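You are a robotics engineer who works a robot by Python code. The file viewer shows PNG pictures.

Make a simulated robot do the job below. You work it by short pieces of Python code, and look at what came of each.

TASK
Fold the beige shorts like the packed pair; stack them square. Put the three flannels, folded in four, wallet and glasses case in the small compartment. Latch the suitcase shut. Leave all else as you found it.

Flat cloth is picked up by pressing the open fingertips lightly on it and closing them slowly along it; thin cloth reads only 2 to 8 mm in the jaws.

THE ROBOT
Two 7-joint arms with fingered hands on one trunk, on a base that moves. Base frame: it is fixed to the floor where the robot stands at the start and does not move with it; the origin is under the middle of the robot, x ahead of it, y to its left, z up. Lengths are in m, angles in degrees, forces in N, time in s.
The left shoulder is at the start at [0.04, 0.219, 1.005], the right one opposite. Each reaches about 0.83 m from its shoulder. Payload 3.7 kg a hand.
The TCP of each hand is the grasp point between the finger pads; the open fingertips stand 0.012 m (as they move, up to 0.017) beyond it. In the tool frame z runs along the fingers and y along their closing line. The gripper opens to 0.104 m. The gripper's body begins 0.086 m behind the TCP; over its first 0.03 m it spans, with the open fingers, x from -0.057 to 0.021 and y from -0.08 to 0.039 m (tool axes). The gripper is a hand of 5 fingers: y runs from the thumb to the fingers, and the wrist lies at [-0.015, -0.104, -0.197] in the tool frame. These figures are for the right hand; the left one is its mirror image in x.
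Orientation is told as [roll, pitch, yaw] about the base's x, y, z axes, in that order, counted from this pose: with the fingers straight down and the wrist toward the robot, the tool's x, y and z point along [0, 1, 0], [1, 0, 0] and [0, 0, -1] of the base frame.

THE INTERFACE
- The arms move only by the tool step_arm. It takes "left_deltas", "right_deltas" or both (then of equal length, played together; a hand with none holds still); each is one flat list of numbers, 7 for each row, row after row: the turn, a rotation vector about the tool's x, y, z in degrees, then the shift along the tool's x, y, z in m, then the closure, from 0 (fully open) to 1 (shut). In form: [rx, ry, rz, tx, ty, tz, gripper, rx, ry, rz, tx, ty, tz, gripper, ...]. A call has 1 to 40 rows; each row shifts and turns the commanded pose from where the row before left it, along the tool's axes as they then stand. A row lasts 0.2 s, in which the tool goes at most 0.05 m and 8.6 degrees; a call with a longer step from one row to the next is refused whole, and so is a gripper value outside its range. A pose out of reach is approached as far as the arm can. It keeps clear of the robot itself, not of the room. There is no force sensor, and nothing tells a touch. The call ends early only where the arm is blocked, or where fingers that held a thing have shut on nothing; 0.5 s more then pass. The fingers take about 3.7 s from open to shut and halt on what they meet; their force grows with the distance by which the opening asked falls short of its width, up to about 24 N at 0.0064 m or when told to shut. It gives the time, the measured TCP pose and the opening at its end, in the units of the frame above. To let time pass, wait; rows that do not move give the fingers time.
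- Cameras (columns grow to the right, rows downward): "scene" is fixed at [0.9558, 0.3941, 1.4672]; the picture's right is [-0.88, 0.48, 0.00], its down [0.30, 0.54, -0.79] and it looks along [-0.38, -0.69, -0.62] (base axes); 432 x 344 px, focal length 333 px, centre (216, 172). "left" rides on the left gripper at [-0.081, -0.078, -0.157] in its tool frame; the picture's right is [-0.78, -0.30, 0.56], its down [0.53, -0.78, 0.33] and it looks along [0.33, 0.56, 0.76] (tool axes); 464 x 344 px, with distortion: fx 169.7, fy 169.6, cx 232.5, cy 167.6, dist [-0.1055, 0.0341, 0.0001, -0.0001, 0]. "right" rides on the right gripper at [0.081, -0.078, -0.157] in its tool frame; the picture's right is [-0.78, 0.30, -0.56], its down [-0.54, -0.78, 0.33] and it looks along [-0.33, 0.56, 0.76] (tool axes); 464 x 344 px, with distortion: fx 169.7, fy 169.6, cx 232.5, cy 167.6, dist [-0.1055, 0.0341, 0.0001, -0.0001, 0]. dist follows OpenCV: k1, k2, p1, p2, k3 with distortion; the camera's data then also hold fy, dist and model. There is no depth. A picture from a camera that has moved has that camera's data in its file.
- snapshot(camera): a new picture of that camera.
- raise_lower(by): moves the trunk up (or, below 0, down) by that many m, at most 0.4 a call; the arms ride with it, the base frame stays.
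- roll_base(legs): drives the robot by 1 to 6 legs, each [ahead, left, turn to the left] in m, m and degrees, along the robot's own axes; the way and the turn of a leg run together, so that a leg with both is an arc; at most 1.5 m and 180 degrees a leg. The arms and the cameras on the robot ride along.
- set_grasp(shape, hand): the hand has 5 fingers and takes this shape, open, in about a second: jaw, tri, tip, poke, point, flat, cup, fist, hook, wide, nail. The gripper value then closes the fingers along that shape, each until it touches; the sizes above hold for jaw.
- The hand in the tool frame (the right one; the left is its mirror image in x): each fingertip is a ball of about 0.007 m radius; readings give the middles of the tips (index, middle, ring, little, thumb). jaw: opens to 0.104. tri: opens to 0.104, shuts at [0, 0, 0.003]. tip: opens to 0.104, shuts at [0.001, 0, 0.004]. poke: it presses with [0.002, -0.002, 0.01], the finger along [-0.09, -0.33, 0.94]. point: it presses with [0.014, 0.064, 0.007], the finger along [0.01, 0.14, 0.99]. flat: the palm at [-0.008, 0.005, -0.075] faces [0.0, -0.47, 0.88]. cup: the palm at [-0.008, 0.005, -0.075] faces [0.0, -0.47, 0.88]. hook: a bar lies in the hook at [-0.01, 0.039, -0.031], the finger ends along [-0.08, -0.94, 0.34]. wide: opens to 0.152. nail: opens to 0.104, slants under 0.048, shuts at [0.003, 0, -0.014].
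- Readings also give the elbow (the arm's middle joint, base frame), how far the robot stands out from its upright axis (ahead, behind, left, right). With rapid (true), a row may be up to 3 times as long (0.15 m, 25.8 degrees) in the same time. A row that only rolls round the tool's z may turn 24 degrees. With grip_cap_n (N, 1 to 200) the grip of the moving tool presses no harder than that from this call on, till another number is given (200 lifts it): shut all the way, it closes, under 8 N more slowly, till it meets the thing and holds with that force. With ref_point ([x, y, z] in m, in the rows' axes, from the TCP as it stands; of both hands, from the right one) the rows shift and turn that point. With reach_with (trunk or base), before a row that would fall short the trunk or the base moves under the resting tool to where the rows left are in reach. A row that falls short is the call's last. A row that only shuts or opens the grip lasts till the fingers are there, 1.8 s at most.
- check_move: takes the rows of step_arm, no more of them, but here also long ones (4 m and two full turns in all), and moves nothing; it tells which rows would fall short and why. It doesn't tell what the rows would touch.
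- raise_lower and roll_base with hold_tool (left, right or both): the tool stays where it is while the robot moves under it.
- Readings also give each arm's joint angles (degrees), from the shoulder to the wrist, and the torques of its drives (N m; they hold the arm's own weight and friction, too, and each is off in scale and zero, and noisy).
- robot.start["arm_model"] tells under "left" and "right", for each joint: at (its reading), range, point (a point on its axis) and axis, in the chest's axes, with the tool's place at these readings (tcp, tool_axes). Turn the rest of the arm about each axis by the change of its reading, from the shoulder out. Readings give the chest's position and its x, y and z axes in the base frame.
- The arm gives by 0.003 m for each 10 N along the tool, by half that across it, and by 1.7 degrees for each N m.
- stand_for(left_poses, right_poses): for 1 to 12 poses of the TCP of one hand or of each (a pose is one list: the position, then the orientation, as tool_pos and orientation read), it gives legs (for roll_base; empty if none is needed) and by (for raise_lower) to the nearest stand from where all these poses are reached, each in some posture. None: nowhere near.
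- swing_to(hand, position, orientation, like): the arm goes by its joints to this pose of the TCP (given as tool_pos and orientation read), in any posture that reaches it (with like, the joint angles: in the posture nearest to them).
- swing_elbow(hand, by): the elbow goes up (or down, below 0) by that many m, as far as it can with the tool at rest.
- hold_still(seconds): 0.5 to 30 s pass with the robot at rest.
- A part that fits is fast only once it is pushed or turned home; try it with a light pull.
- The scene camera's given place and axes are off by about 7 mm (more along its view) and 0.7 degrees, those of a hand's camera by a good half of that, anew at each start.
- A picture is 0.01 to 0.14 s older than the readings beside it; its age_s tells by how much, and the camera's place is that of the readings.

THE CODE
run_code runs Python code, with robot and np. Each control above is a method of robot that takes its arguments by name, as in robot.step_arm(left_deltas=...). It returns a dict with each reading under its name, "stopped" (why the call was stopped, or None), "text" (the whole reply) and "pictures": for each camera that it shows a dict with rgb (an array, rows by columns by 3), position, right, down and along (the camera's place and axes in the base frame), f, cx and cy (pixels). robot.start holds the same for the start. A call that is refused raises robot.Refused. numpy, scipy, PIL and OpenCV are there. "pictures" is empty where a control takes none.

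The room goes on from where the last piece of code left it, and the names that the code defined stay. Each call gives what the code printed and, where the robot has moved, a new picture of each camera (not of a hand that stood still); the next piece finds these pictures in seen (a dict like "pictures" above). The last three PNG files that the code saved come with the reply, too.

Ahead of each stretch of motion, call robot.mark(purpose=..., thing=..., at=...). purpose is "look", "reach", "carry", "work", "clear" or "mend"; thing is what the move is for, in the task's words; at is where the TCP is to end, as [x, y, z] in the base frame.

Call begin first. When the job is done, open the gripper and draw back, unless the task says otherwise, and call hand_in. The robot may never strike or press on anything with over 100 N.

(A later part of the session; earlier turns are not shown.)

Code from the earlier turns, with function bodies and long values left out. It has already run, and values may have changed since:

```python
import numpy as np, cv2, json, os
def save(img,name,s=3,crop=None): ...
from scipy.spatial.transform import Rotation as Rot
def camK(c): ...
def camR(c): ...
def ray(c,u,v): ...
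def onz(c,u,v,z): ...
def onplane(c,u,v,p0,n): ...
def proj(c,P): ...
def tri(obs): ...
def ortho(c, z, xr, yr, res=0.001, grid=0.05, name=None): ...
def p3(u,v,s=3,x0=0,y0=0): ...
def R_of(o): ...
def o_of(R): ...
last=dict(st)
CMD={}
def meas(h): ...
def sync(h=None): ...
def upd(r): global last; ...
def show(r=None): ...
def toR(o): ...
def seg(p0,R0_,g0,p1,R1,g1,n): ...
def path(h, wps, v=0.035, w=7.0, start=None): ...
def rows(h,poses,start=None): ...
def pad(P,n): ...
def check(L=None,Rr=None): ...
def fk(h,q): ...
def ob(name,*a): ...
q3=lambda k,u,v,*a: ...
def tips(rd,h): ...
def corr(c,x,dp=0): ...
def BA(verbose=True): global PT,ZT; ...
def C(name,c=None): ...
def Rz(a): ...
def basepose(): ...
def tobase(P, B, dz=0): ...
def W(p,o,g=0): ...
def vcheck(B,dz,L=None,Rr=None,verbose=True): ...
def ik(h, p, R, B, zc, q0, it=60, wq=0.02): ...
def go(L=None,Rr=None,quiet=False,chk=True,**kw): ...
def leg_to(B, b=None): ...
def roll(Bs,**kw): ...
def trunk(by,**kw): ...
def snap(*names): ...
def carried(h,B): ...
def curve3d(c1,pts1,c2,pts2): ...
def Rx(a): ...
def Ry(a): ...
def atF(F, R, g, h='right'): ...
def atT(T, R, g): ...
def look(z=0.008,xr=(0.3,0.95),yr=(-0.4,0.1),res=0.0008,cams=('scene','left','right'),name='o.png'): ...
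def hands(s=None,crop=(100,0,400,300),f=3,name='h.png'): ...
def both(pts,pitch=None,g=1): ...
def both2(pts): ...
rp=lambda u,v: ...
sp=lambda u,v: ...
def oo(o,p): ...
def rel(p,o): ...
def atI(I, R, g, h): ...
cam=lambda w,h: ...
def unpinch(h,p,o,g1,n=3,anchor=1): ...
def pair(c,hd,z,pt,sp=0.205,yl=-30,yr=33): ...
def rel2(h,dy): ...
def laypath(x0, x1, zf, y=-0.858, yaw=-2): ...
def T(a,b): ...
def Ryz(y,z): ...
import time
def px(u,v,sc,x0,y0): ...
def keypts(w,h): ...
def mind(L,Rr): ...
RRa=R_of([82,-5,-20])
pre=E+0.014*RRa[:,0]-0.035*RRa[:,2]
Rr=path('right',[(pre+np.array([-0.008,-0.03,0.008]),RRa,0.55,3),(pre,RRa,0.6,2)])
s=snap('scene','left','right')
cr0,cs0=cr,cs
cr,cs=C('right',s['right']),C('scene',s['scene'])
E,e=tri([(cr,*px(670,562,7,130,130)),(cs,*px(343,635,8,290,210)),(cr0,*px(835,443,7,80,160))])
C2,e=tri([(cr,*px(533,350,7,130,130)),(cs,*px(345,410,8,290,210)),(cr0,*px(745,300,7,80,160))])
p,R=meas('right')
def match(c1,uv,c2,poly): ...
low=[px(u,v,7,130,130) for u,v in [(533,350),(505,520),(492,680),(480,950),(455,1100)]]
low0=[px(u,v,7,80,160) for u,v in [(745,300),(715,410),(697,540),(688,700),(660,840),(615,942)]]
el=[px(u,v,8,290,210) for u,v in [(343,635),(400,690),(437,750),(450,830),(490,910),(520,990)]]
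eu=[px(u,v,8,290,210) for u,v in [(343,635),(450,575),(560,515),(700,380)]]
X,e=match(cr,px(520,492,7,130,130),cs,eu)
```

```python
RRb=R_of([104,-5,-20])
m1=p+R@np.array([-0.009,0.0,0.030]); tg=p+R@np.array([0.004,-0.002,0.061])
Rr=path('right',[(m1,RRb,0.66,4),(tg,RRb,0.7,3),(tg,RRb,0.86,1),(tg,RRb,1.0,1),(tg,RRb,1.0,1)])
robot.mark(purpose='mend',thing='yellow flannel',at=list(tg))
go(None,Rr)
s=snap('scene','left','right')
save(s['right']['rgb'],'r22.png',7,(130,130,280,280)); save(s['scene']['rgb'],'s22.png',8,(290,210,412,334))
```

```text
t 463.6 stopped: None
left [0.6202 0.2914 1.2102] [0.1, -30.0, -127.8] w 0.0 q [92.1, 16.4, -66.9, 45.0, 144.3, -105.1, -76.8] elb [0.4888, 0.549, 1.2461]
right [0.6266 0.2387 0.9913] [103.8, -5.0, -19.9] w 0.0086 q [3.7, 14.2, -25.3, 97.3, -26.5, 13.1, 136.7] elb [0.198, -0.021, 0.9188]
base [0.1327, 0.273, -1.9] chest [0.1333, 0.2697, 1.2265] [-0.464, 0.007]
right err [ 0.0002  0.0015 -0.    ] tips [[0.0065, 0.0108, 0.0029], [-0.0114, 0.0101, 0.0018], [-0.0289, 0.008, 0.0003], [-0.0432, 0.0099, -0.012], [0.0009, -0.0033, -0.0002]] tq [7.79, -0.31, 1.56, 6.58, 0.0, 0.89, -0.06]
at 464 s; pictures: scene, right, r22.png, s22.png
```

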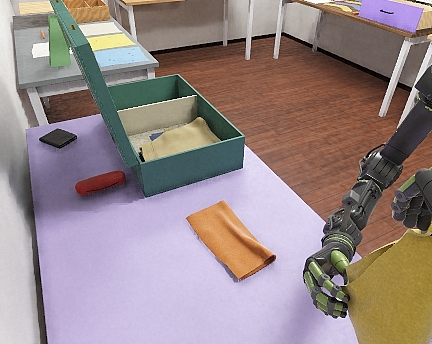

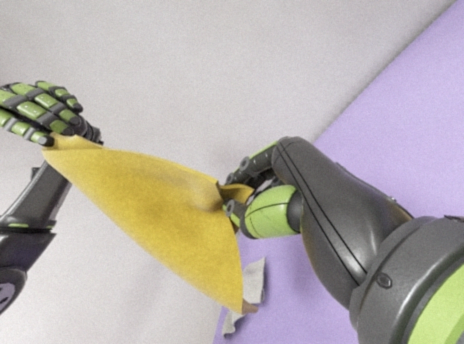

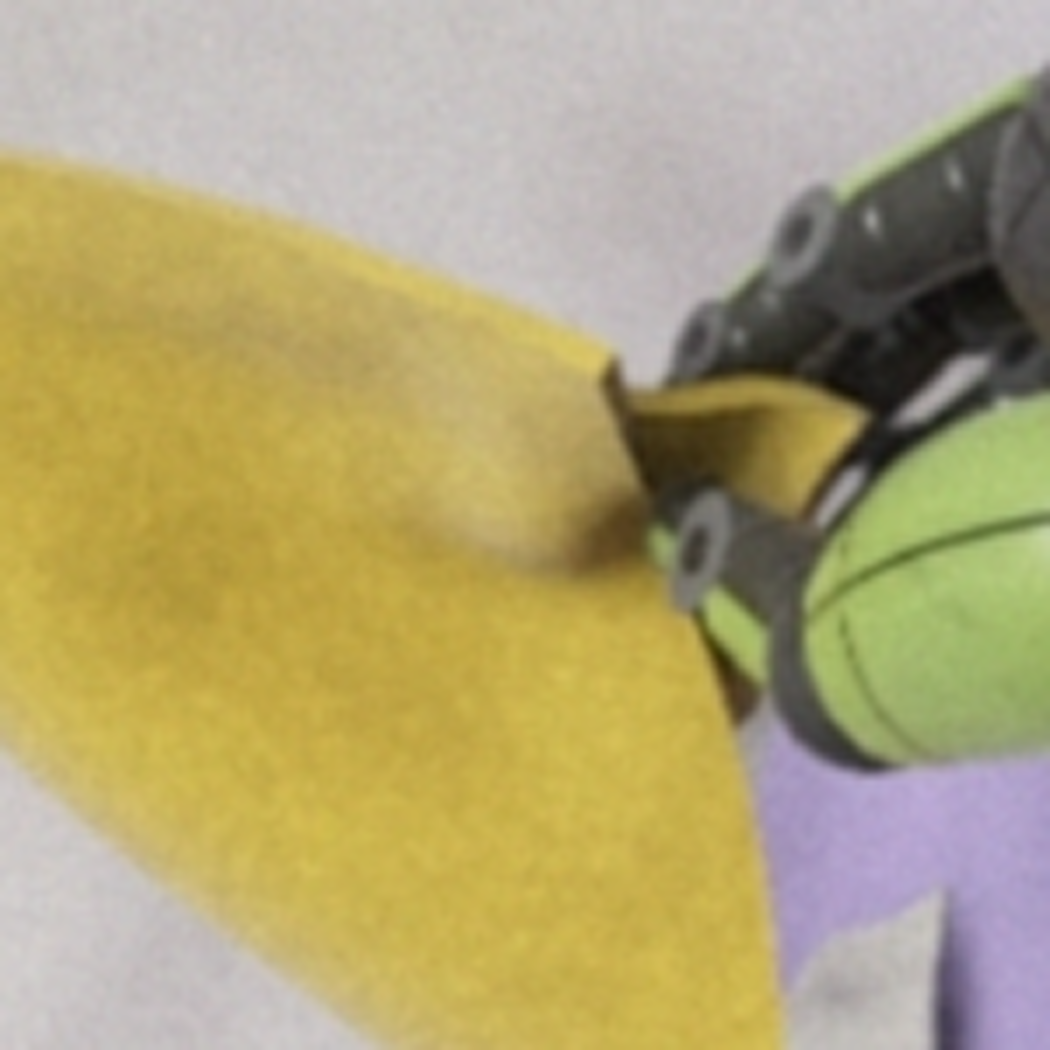

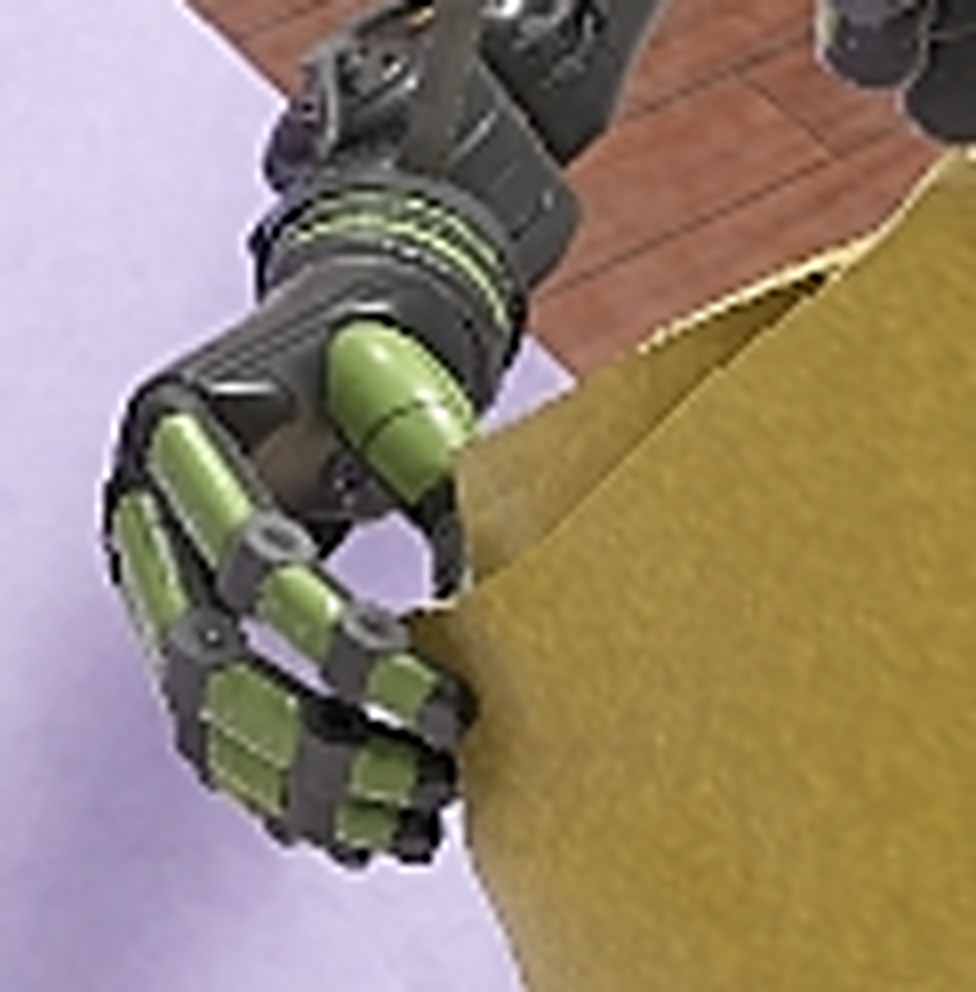

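```python
def slerpR(A,B,t): return Rot.from_rotvec(t*Rot.from_matrix(B@A.T).as_rotvec()).as_matrix()@A
Rup=R_of([0,-30,0])
L=path('left',[((0.62,0.36,1.125),[0,-28,-122],1,7),((0.61,0.31,1.05),[0,-25,-112],1,8)])
Rr=path('right',[((0.625,0.17,1.10),slerpR(RRb,Rup,0.5),1,7),((0.64,0.20,1.225),Rup,1,8)])
print(mind(L,Rr))
RLb=R_of([-72,-8,25])
L2=path('left',[(None,None,0.45,1),((0.615,0.37,1.06),[-8,-20,-85],0.45,5),((0.59,0.39,1.06),[-35,-12,-25],0.45,8),((0.57,0.37,1.05),RLb,0.45,8)],start=L[-1])
check(L+L2,Rr)
robot.mark(purpose='mend',thing='yellow flannel',at=[0.64,0.20,1.225])
go(L,Rr)
s=snap('scene','left','right'); hands(s,crop=(0,0,464,344),f=2,name='h23.png'); save(s['scene']['rgb'],'s23.png',4,(230,120,432,344))
```

```text
[(0.233, 0.204), (0.216, 0.188), (0.205, 0.176), (0.198, 0.17), (0.198, 0.171), (0.204, 0.178), (0.209, 0.192), (0.189, 0.18), (0.171, 0.172), (0.155, 0.168), (0.144, 0.169), (0.138, 0.173), (0.138, 0.182), (0.144, 0.194), (0.154, 0.209)]
every row is in reach
left fingertips at the last pose, as now bent (base frame): [[0.576, 0.365, 1.057], [0.57, 0.371, 1.038], [0.568, 0.379, 1.025], [0.565, 0.395, 1.014], [0.566, 0.364, 1.052]]
right fingertips at the last pose, as now bent (base frame): [[0.652, 0.204, 1.227], [0.649, 0.189, 1.228], [0.645, 0.173, 1.227], [0.64, 0.158, 1.239], [0.638, 0.2, 1.224]]
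t 468.8 stopped: None
left [0.6108 0.311  1.0548] [0.4, -25.4, -111.8] w 0.0 q [74.9, 34.1, -70.8, 74.4, 134.8, -77.5, -76.1] elb [0.4481, 0.641, 1.1621]
right [0.6393 0.2032 1.2211] [-0.7, -29.7, 0.8] w 0.003 q [96.2, 28.7, -72.6, 120.8, 37.5, -98.1, 77.1] elb [0.4431, -0.0959, 1.2642]
base [0.1327, 0.273, -2.0] chest [0.1339, 0.2705, 1.2266] [-0.464, 0.007]
left err [0.0008 0.001  0.0048] tips [[-0.007, 0.006, 0.0056], [0.0125, -0.001, 0.0027], [0.0267, -0.0003, -0.0007], [0.0426, 0.0008, -0.0118], [-0.0026, -0.0056, 0.0032]] tq [12.01, 2.46, 3.16, 1.31, -0.53, -0.62, 0.11]
right err [-0.0007  0.0032 -0.0039] tips [[0.0073, 0.0096, 0.0037], [-0.0112, 0.0077, 0.0014], [-0.0277, 0.0042, 0.0008], [-0.0432, 0.0065, -0.0118], [0.002, -0.0025, 0.0008]] tq [18.82, 1.35, 7.92, -2.3, -2.86, -0.14, 0.04]
at 469 s; pictures: scene, right, left, h23.png, s23.png
```

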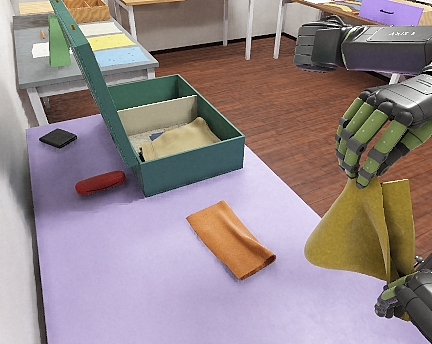

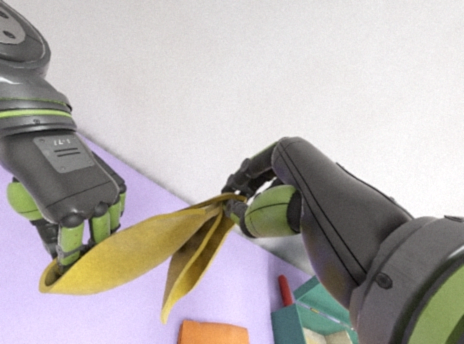

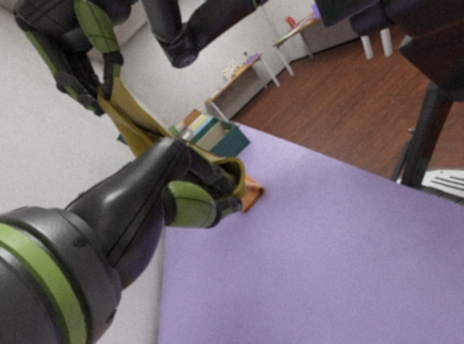

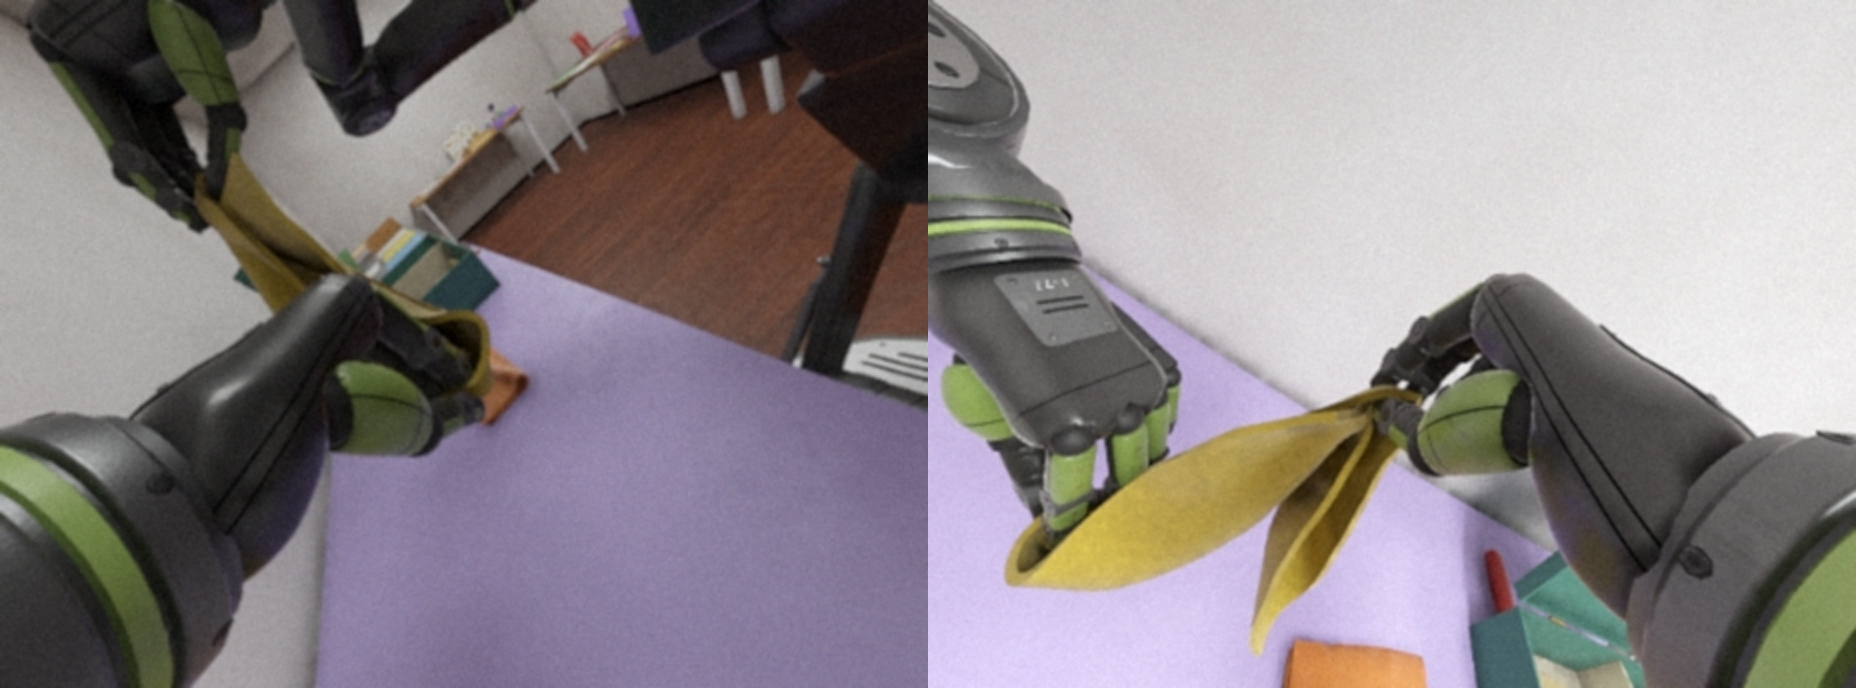

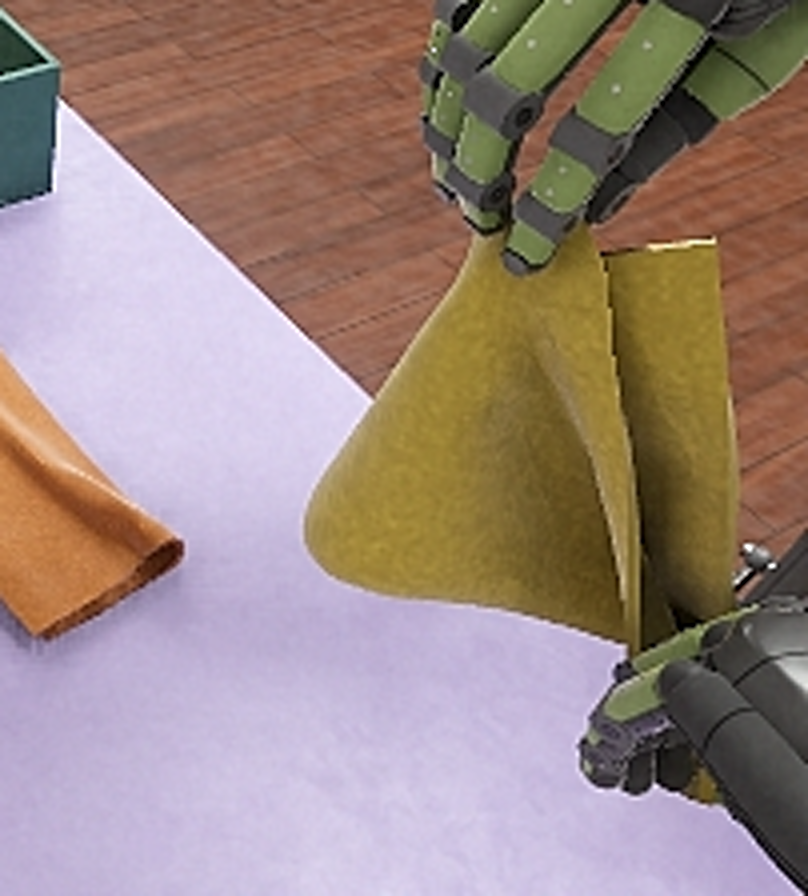

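```python
save(s['right']['rgb'],'r23a.png',8,(150,150,270,270))
go(None,path('right',[(None,None,1,3)]),grip_cap_n=2)
s=snap('scene','left','right'); save(s['right']['rgb'],'r24.png',8,(150,150,270,270)); save(s['scene']['rgb'],'s24.png',4,(230,120,432,344))
print(meas('left')[0]-CMD['left'][0])
```

```text
t 471.7 stopped: None
left [0.6103 0.311  1.0529] [0.3, -25.3, -111.7] w 0.0 q [74.8, 34.2, -70.9, 74.5, 134.6, -77.4, -76.2] elb [0.4481, 0.641, 1.1621]
right [0.64   0.2024 1.2238] [-0.3, -30.0, 0.5] w 0.0 q [96.3, 28.7, -72.3, 120.8, 37.4, -98.1, 77.2] elb [0.4431, -0.096, 1.265]
base [0.1327, 0.273, -1.9] chest [0.1339, 0.27, 1.2266] [-0.464, 0.007]
right err [ 0.      0.0024 -0.0012] tips [[0.0059, 0.0078, 0.0033], [-0.0106, 0.0084, 0.0031], [-0.0277, 0.0026, -0.0002], [-0.0435, 0.0056, -0.0124], [0.0004, -0.0095, 0.0037]] tq [16.03, 1.45, 7.1, -1.29, -2.15, 0.21, 0.09]
[0.0003 0.001  0.0029]
at 472 s; pictures: scene, r23a.png, r24.png, s24.png
```

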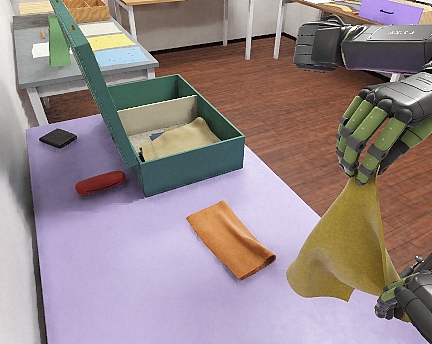

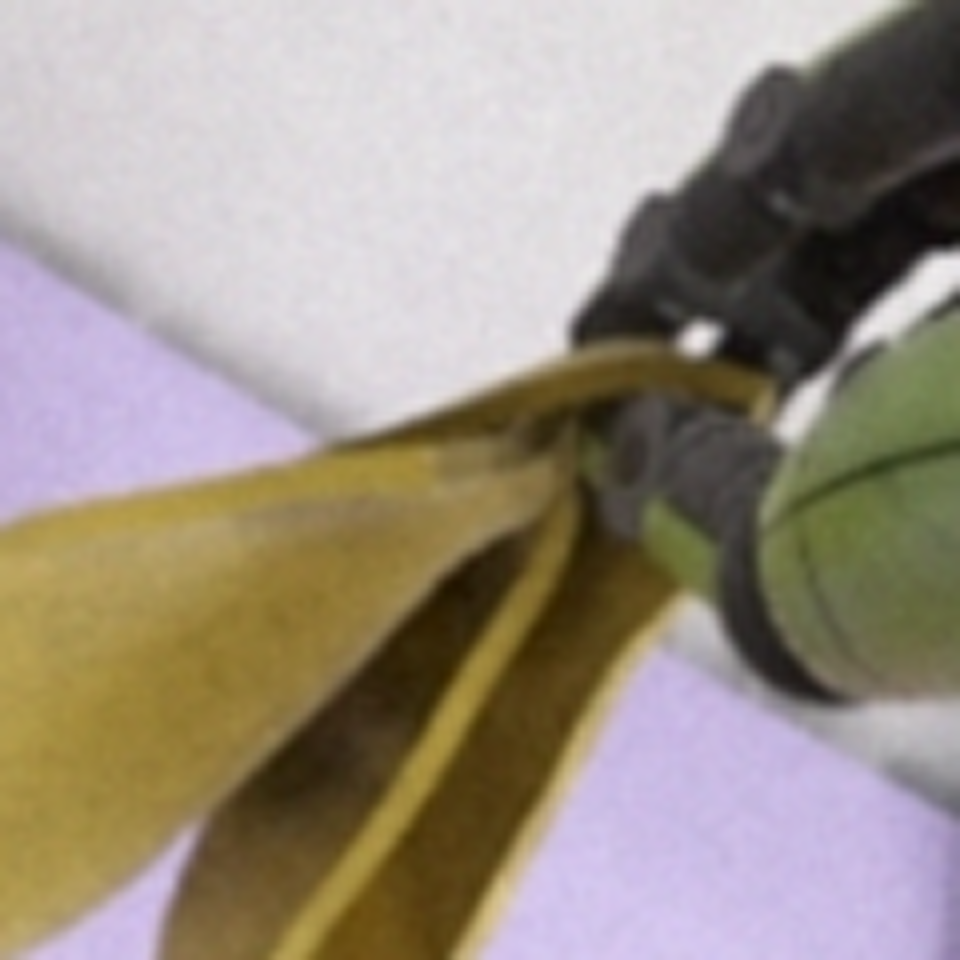

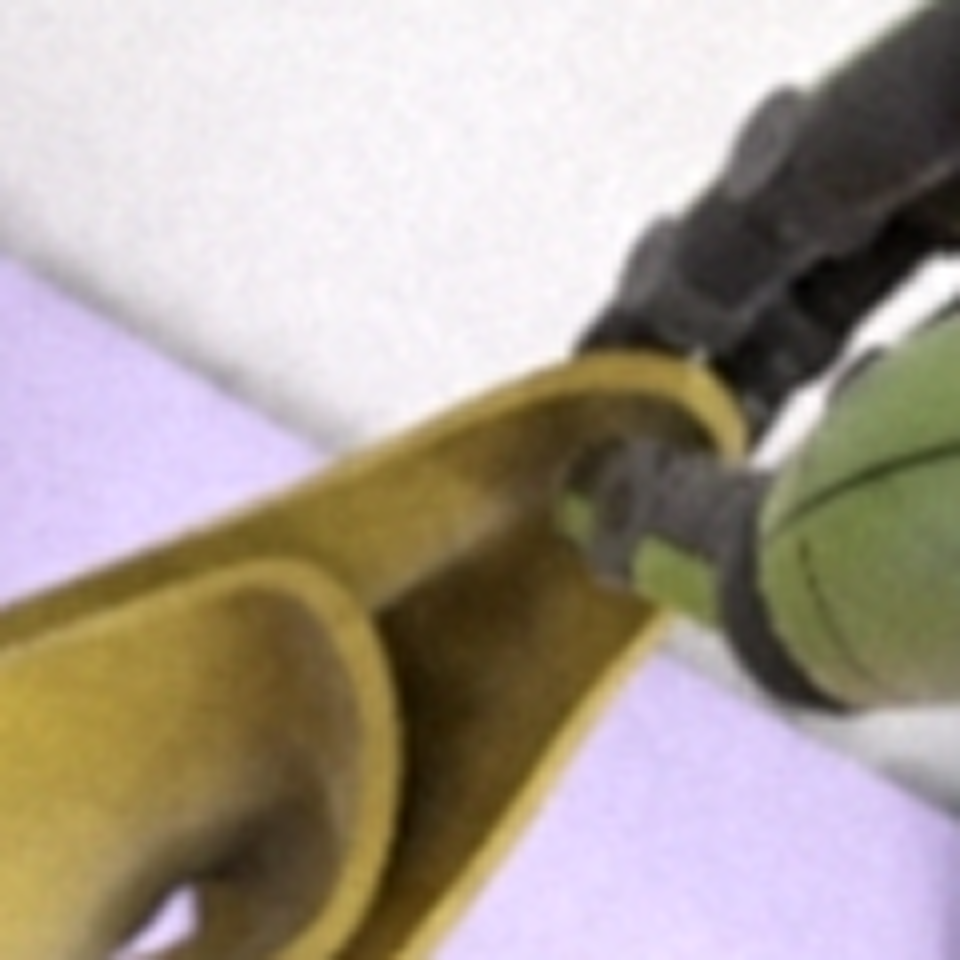

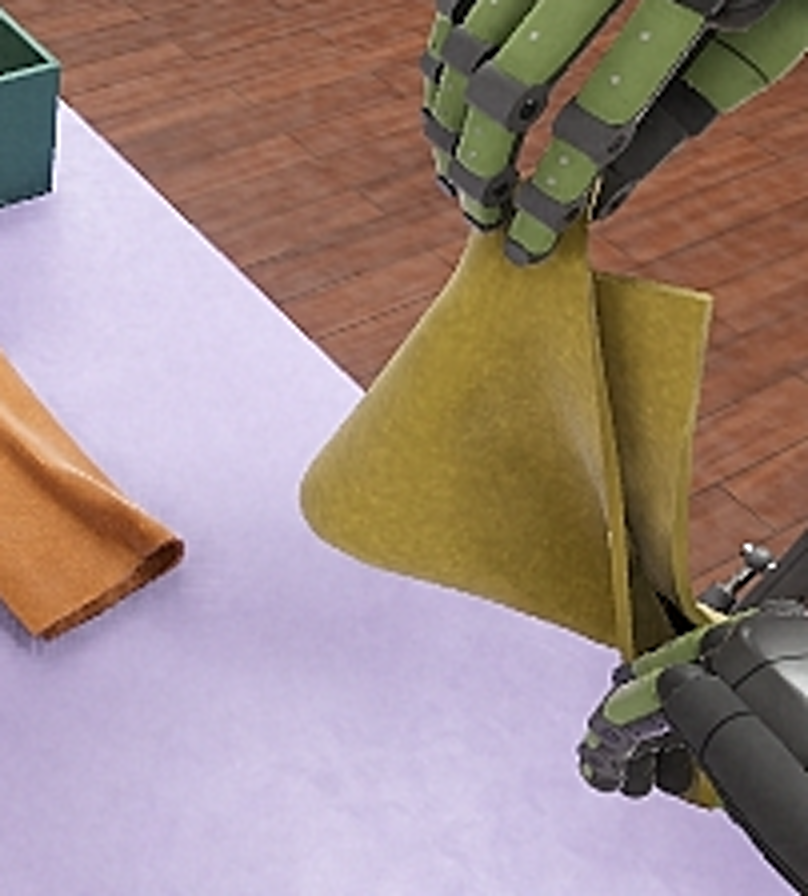

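```python
go(path('left',[((0.61,0.308,1.062),None,1,1)]),path('right',[(None,None,1,1)]),quiet=True,grip_cap_n=200)
L2=path('left',[(None,None,0.45,1),((0.62,0.375,1.075),[-8,-20,-85],0.45,5),((0.59,0.40,1.07),[-35,-12,-25],0.45,8),((0.57,0.38,1.05),RLb,0.45,8)])
robot.mark(purpose='mend',thing='yellow flannel',at=[0.57,0.38,1.05])
go(L2[:1],quiet=True)
go(L2[1:])
time.sleep(2)
s=snap('scene','left','right'); hands(s,crop=(0,0,464,344),f=2,name='h25.png'); save(s['scene']['rgb'],'s25.png',4,(230,120,432,344))
```

```text
t 483.2 stopped: None
left [0.5693 0.3812 1.0502] [-72.3, -8.1, 25.2] w 0.0584 q [14.1, 62.9, -43.7, 138.3, -19.8, -39.6, 147.0] elb [0.2391, 0.7611, 1.0792]
right [0.64   0.2026 1.2248] [-0.1, -30.1, 0.4] w 0.0 q [96.2, 28.9, -72.3, 120.6, 37.2, -97.8, 77.2] elb [0.4421, -0.0968, 1.265]
base [0.1327, 0.273, -1.9] chest [0.1322, 0.2706, 1.2274] [-0.464, 0.007]
left err [-0.0007  0.0012  0.0002] tips [[-0.0063, 0.0361, 0.0046], [0.0109, 0.0359, 0.0046], [0.0284, 0.0364, -0.0003], [0.0432, 0.0384, -0.0121], [0.0006, -0.037, 0.0031]] tq [6.46, 6.48, 4.92, 4.42, -0.87, 0.31, 0.03]
at 486 s; pictures: scene, left, h25.png, s25.png
```

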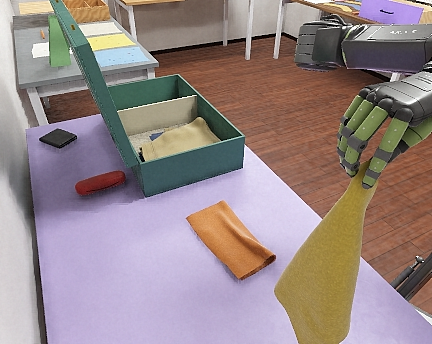

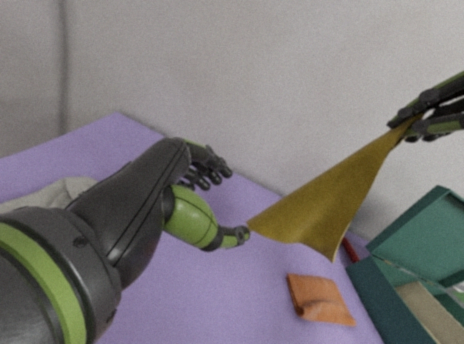

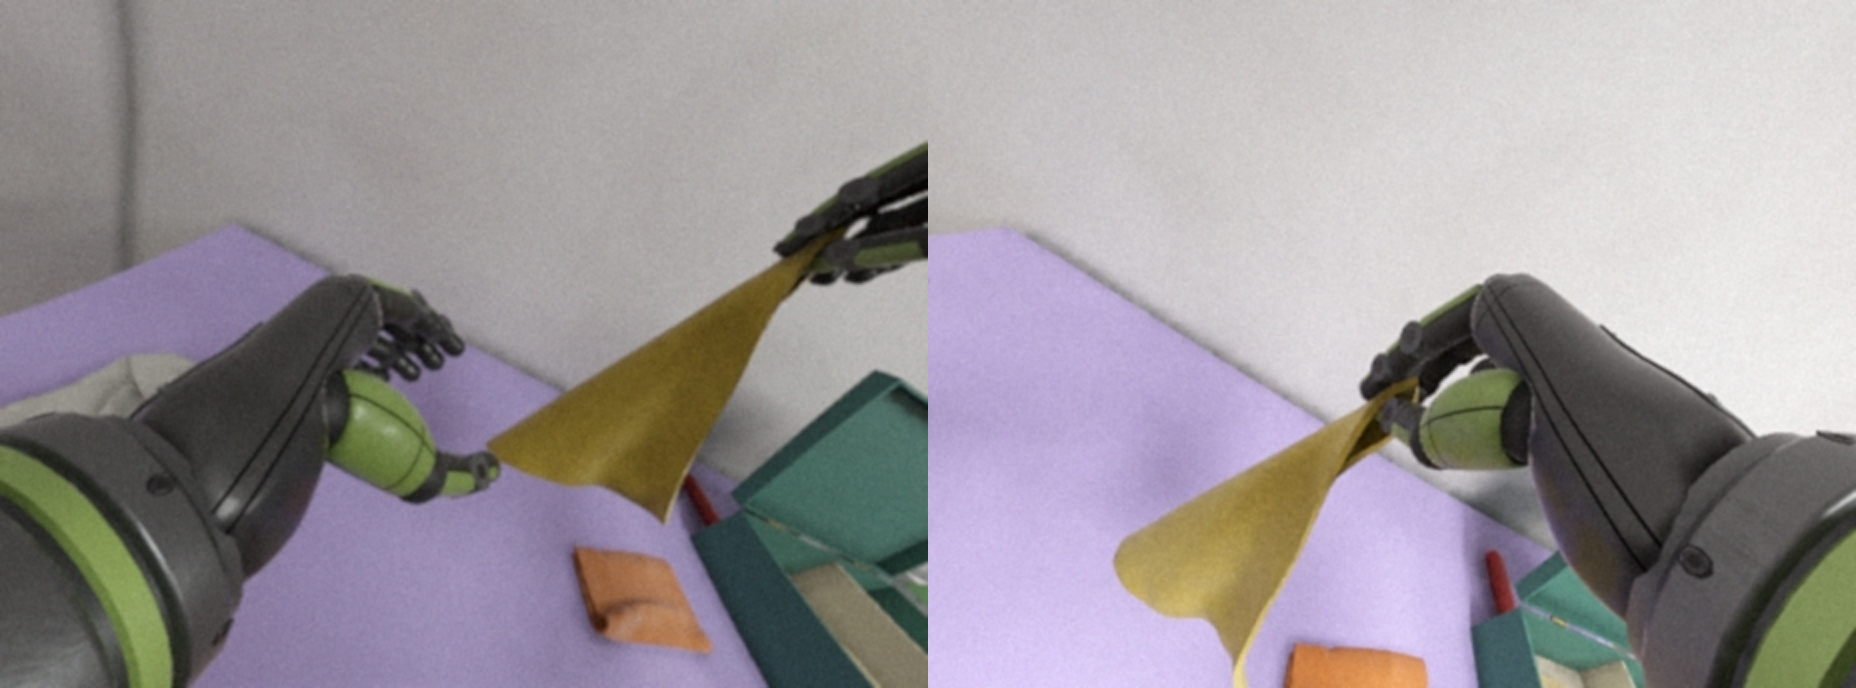

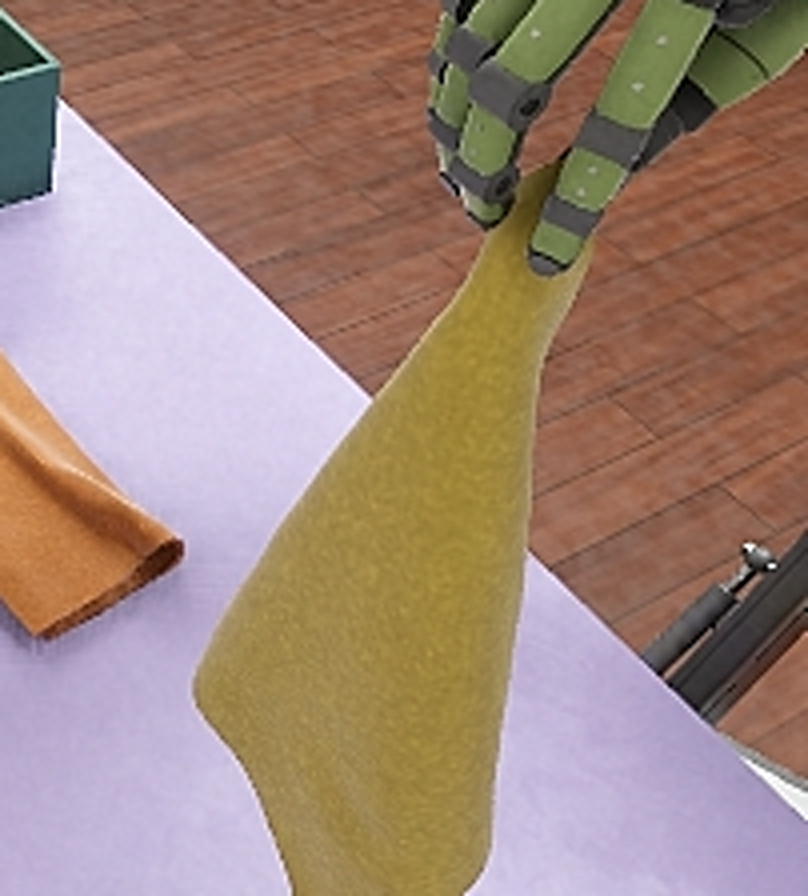

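```python
r=upd(robot.snapshot(camera='left')); print(last['right_fingertips'])
s=snap('scene','left','right')
save(s['left']['rgb'],'l26.png',5,(220,90,440,290)); save(s['right']['rgb'],'r26.png',5,(70,170,270,344))
cl,cr=C('left',s['left']),C('right',s['right'])
edge=[((1335-928)/2,480/2),((1290-928)/2,575/2),((1250-928)/2,645/2),((1238-928)/2,665/2),((1242-928)/2,688/2),((1246-928)/2,720/2)]
for uv in [(666/2,522/2),(680/2,470/2),(720/2,400/2),(765/2,325/2)]: print(match(cl,uv,cr,edge))
low=[((1115-928)/2,560/2),((1130-928)/2,595/2),((1170-928)/2,617/2),((1210-928)/2,617/2),((1228-928)/2,650/2),((1236-928)/2,688/2)]
for uv in [(490/2,447/2),(545/2,480/2),(595/2,485/2),(630/2,502/2)]: print(match(cl,uv,cr,low))
for o in ([0,-30,-45],[0,-30,-65],[20,-40,-65]):
    Rr=path('right',[((0.66,0.18,1.225),o,1)]); print(o,robot.check_move(right_deltas=rows('right',Rr))['text'].split('right fingertips')[0][:300])
```

```text
[[0.0123, 0.0044, 0.0038], [-0.0106, 0.0071, 0.0029], [-0.0278, 0.001, -0.0002], [-0.0418, 0.0033, -0.0123], [0.0008, -0.0012, 0.0021]]
(array([0.5615, 0.1605, 1.0142]), 0.0)
(array([0.5814, 0.1789, 1.0545]), 0.0001)
(array([0.6023, 0.1891, 1.1142]), 0.0001)
(array([0.6166, 0.2043, 1.1733]), 0.0)
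(array([0.6417, 0.2777, 0.9388]), 0.0044)
(array([0.6091, 0.2368, 0.9618]), 0.0001)
(array([0.6063, 0.1912, 0.9805]), 0.0001)
(array([0.5844, 0.174 , 0.998 ]), 0.0)
[0, -30, -45] every row is in reach

[0, -30, -65] every row is in reach

[20, -40, -65] every row is in reach
at 489 s; pictures: scene, l26.png, r26.png
```

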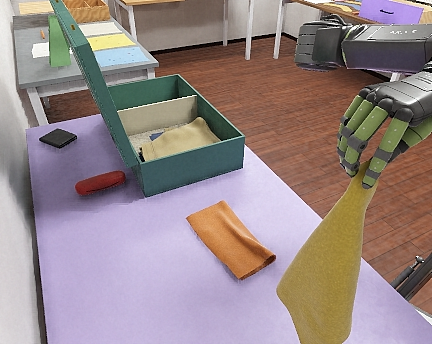

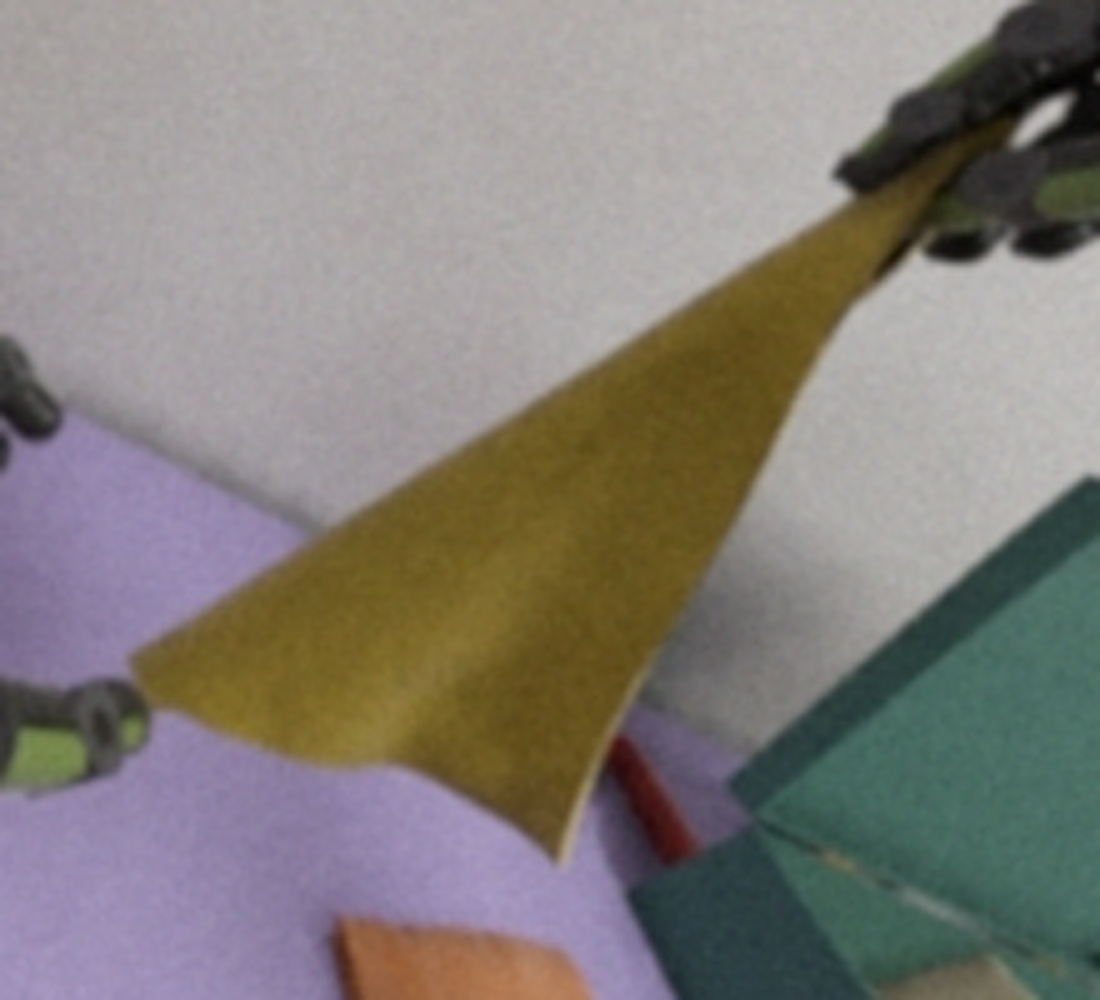

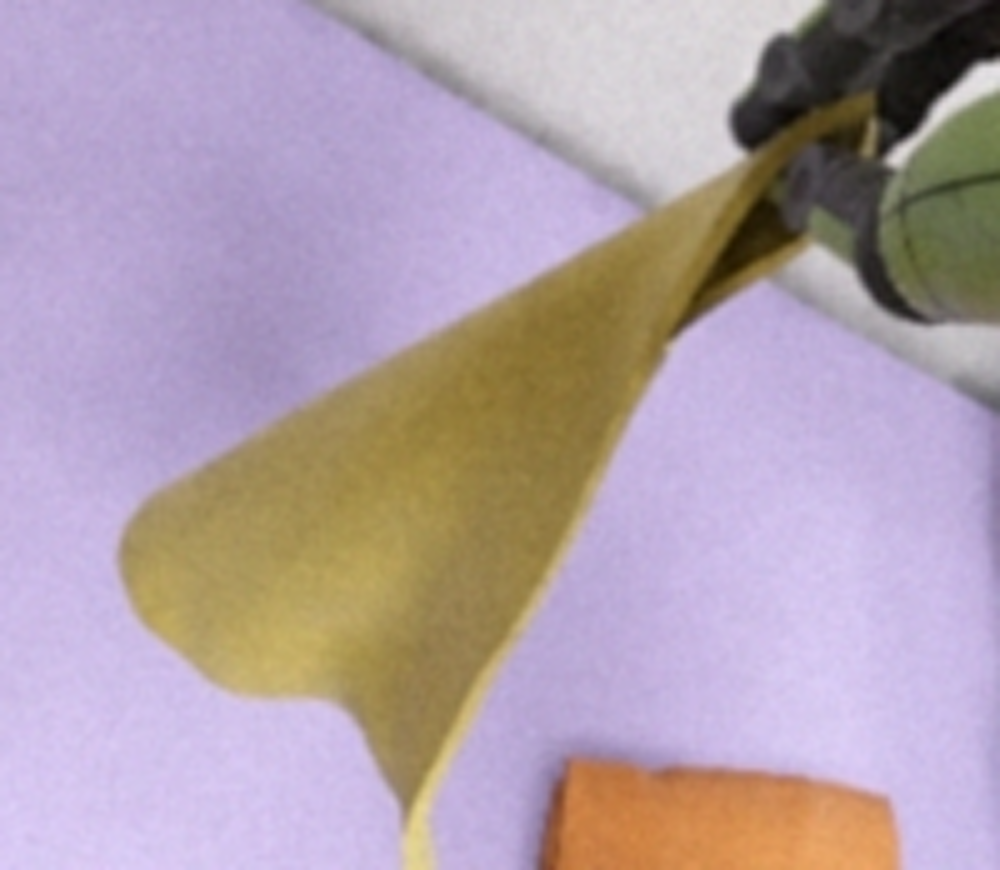

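```python
RLc=R_of([-75,-8,44])
Ap=np.array([0.68,0.20,1.235])+Rz(-68)@np.array([-0.0785,-0.042,-0.21])
pre=Ap-0.075*RLc[:,2]+np.array([0,0,0.005])
L=path('left',[(pre,RLc,0.45,10)])
Rr=path('right',[((0.68,0.20,1.235),[0,-30,-68],1,10)])
print(Ap,mind(L,Rr))
robot.mark(purpose='mend',thing='yellow flannel',at=list(pre))
go(L,Rr,grip_cap_n=8)
time.sleep(2.5)
s=snap('scene','left','right'); hands(s,crop=(0,0,464,344),f=2,name='h27.png'); save(s['scene']['rgb'],'s27.png',4,(230,120,432,344))
```

```text
[0.6117 0.2571 1.025 ] [(0.23, 0.258), (0.224, 0.255), (0.224, 0.253), (0.231, 0.251), (0.23, 0.25), (0.227, 0.248), (0.231, 0.247), (0.242, 0.247), (0.259, 0.246), (0.262, 0.246)]
t 492.0 stopped: None
left [0.5588 0.3079 1.0497] [-74.9, -7.9, 44.1] w 0.0584 q [13.5, 29.3, -55.9, 138.3, -41.5, -73.3, 133.2] elb [0.2598, 0.626, 0.954]
right [0.6804 0.2012 1.2345] [-0.2, -30.0, -67.8] w 0.0 q [125.3, -14.5, -122.3, 58.8, 83.5, -115.3, 115.2] elb [0.419, 0.136, 1.395]
base [0.1327, 0.273, -1.9] chest [0.1326, 0.2711, 1.2277] [-0.464, 0.007]
left err [-0.0006  0.0006  0.0005] tips [[-0.0063, 0.0361, 0.0046], [0.0109, 0.0359, 0.0046], [0.0284, 0.0364, -0.0003], [0.0432, 0.0384, -0.0121], [0.0006, -0.037, 0.0031]] tq [6.95, 0.5, 2.29, 5.0, -1.07, 0.61, 0.04]
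right err [ 0.0004  0.0012 -0.0005] tips [[0.0076, 0.0067, 0.0045], [-0.0104, 0.0088, 0.0056], [-0.0278, 0.001, -0.0002], [-0.043, 0.0023, -0.0117], [-0.0045, -0.0031, 0.0019]] tq [16.35, 4.6, 1.9, -3.78, -1.05, -0.39, 0.01]
at 494 s; pictures: scene, right, left, h27.png, s27.png
```

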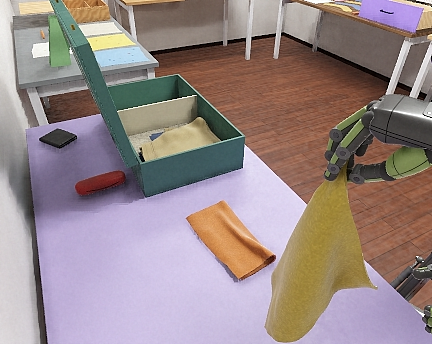

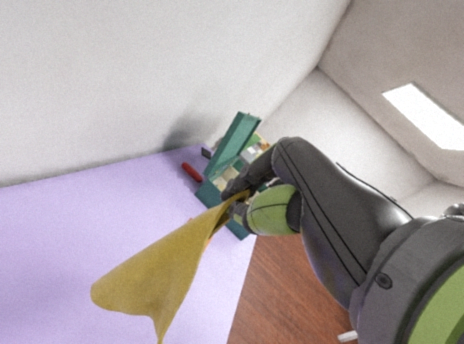

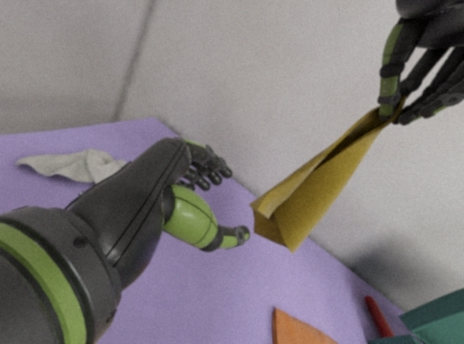

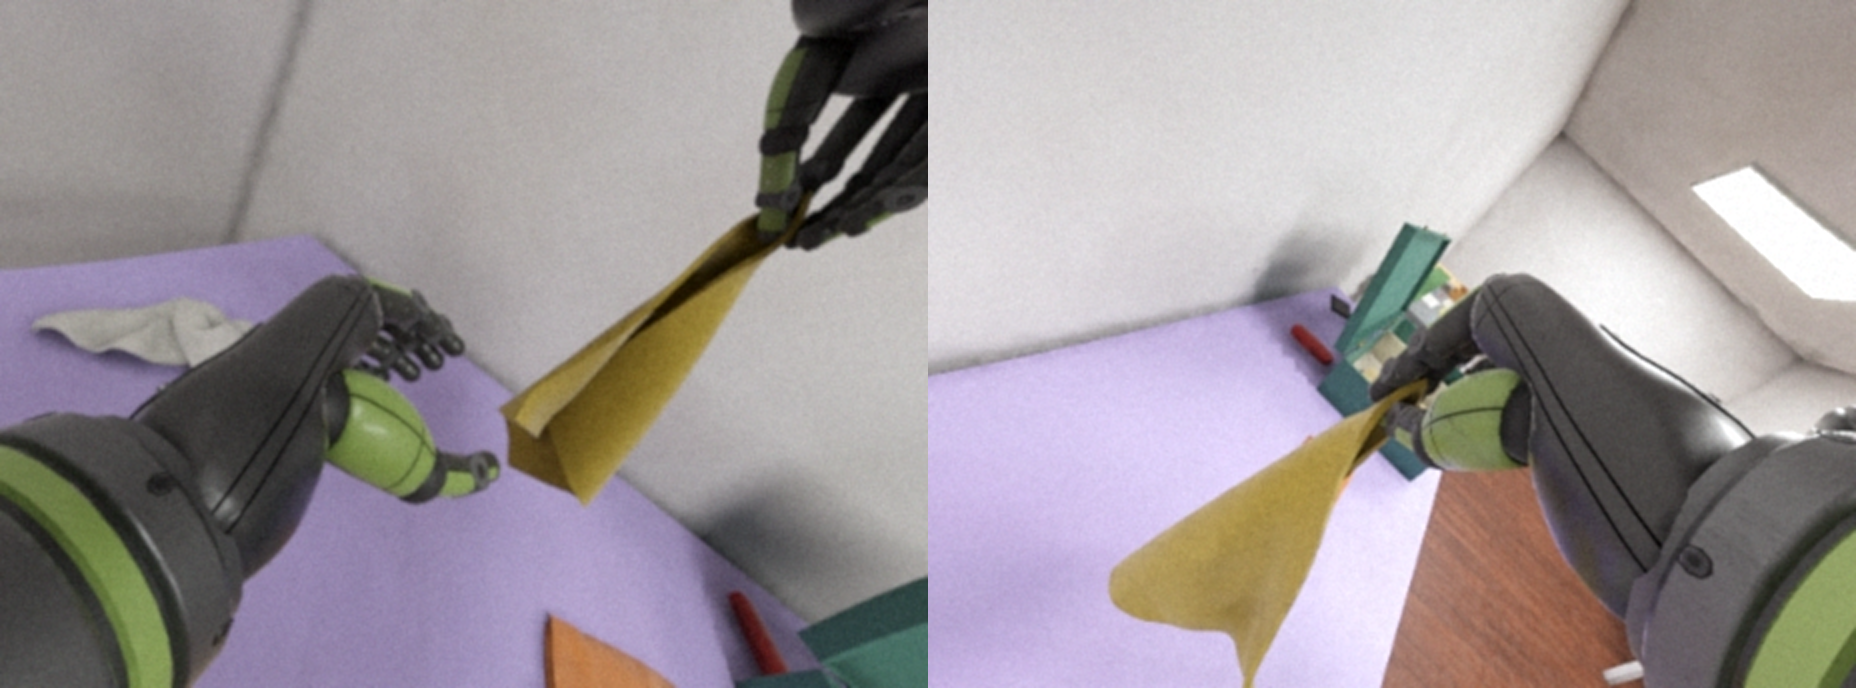

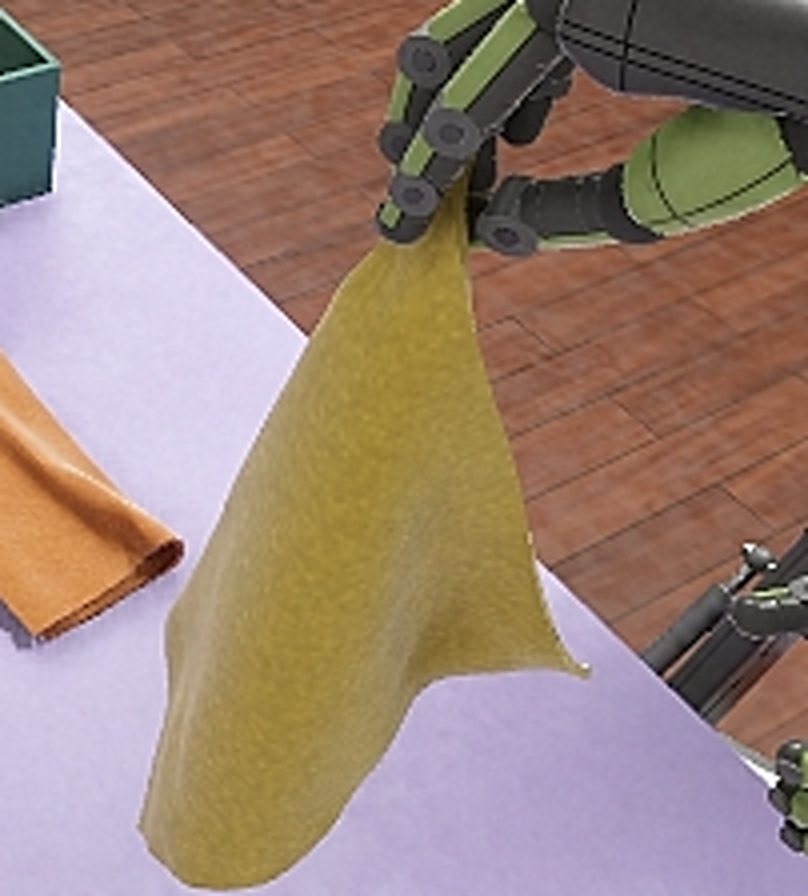

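```python
s=snap('scene','left','right')
save(s['left']['rgb'],'l28.png',9,(225,160,325,260)); save(s['scene']['rgb'],'s28.png',9,(310,240,410,330))
cl,cs=C('left',s['left']),C('scene',s['scene'])
p,R=meas('left')
for uv in [(540/2,435/2),(515/2,420/2),(500/2,410/2)]:
    X,e=tri([(cl,*uv),(cs,*px(590,675,4,230,120))]); print(X,e,R.T@(X-p))
```

```text
[0.5951 0.251  1.0332] [0.009, 0.009] [-0.0032 -0.0157  0.0676]
[0.5986 0.2604 1.0316] [0.0007, 0.0007] [ 0.0007 -0.007   0.0642]
[0.6004 0.2667 1.0314] [0.0068, 0.0068] [ 0.0024 -0.0013  0.0613]
at 494 s; pictures: l28.png, s28.png
```

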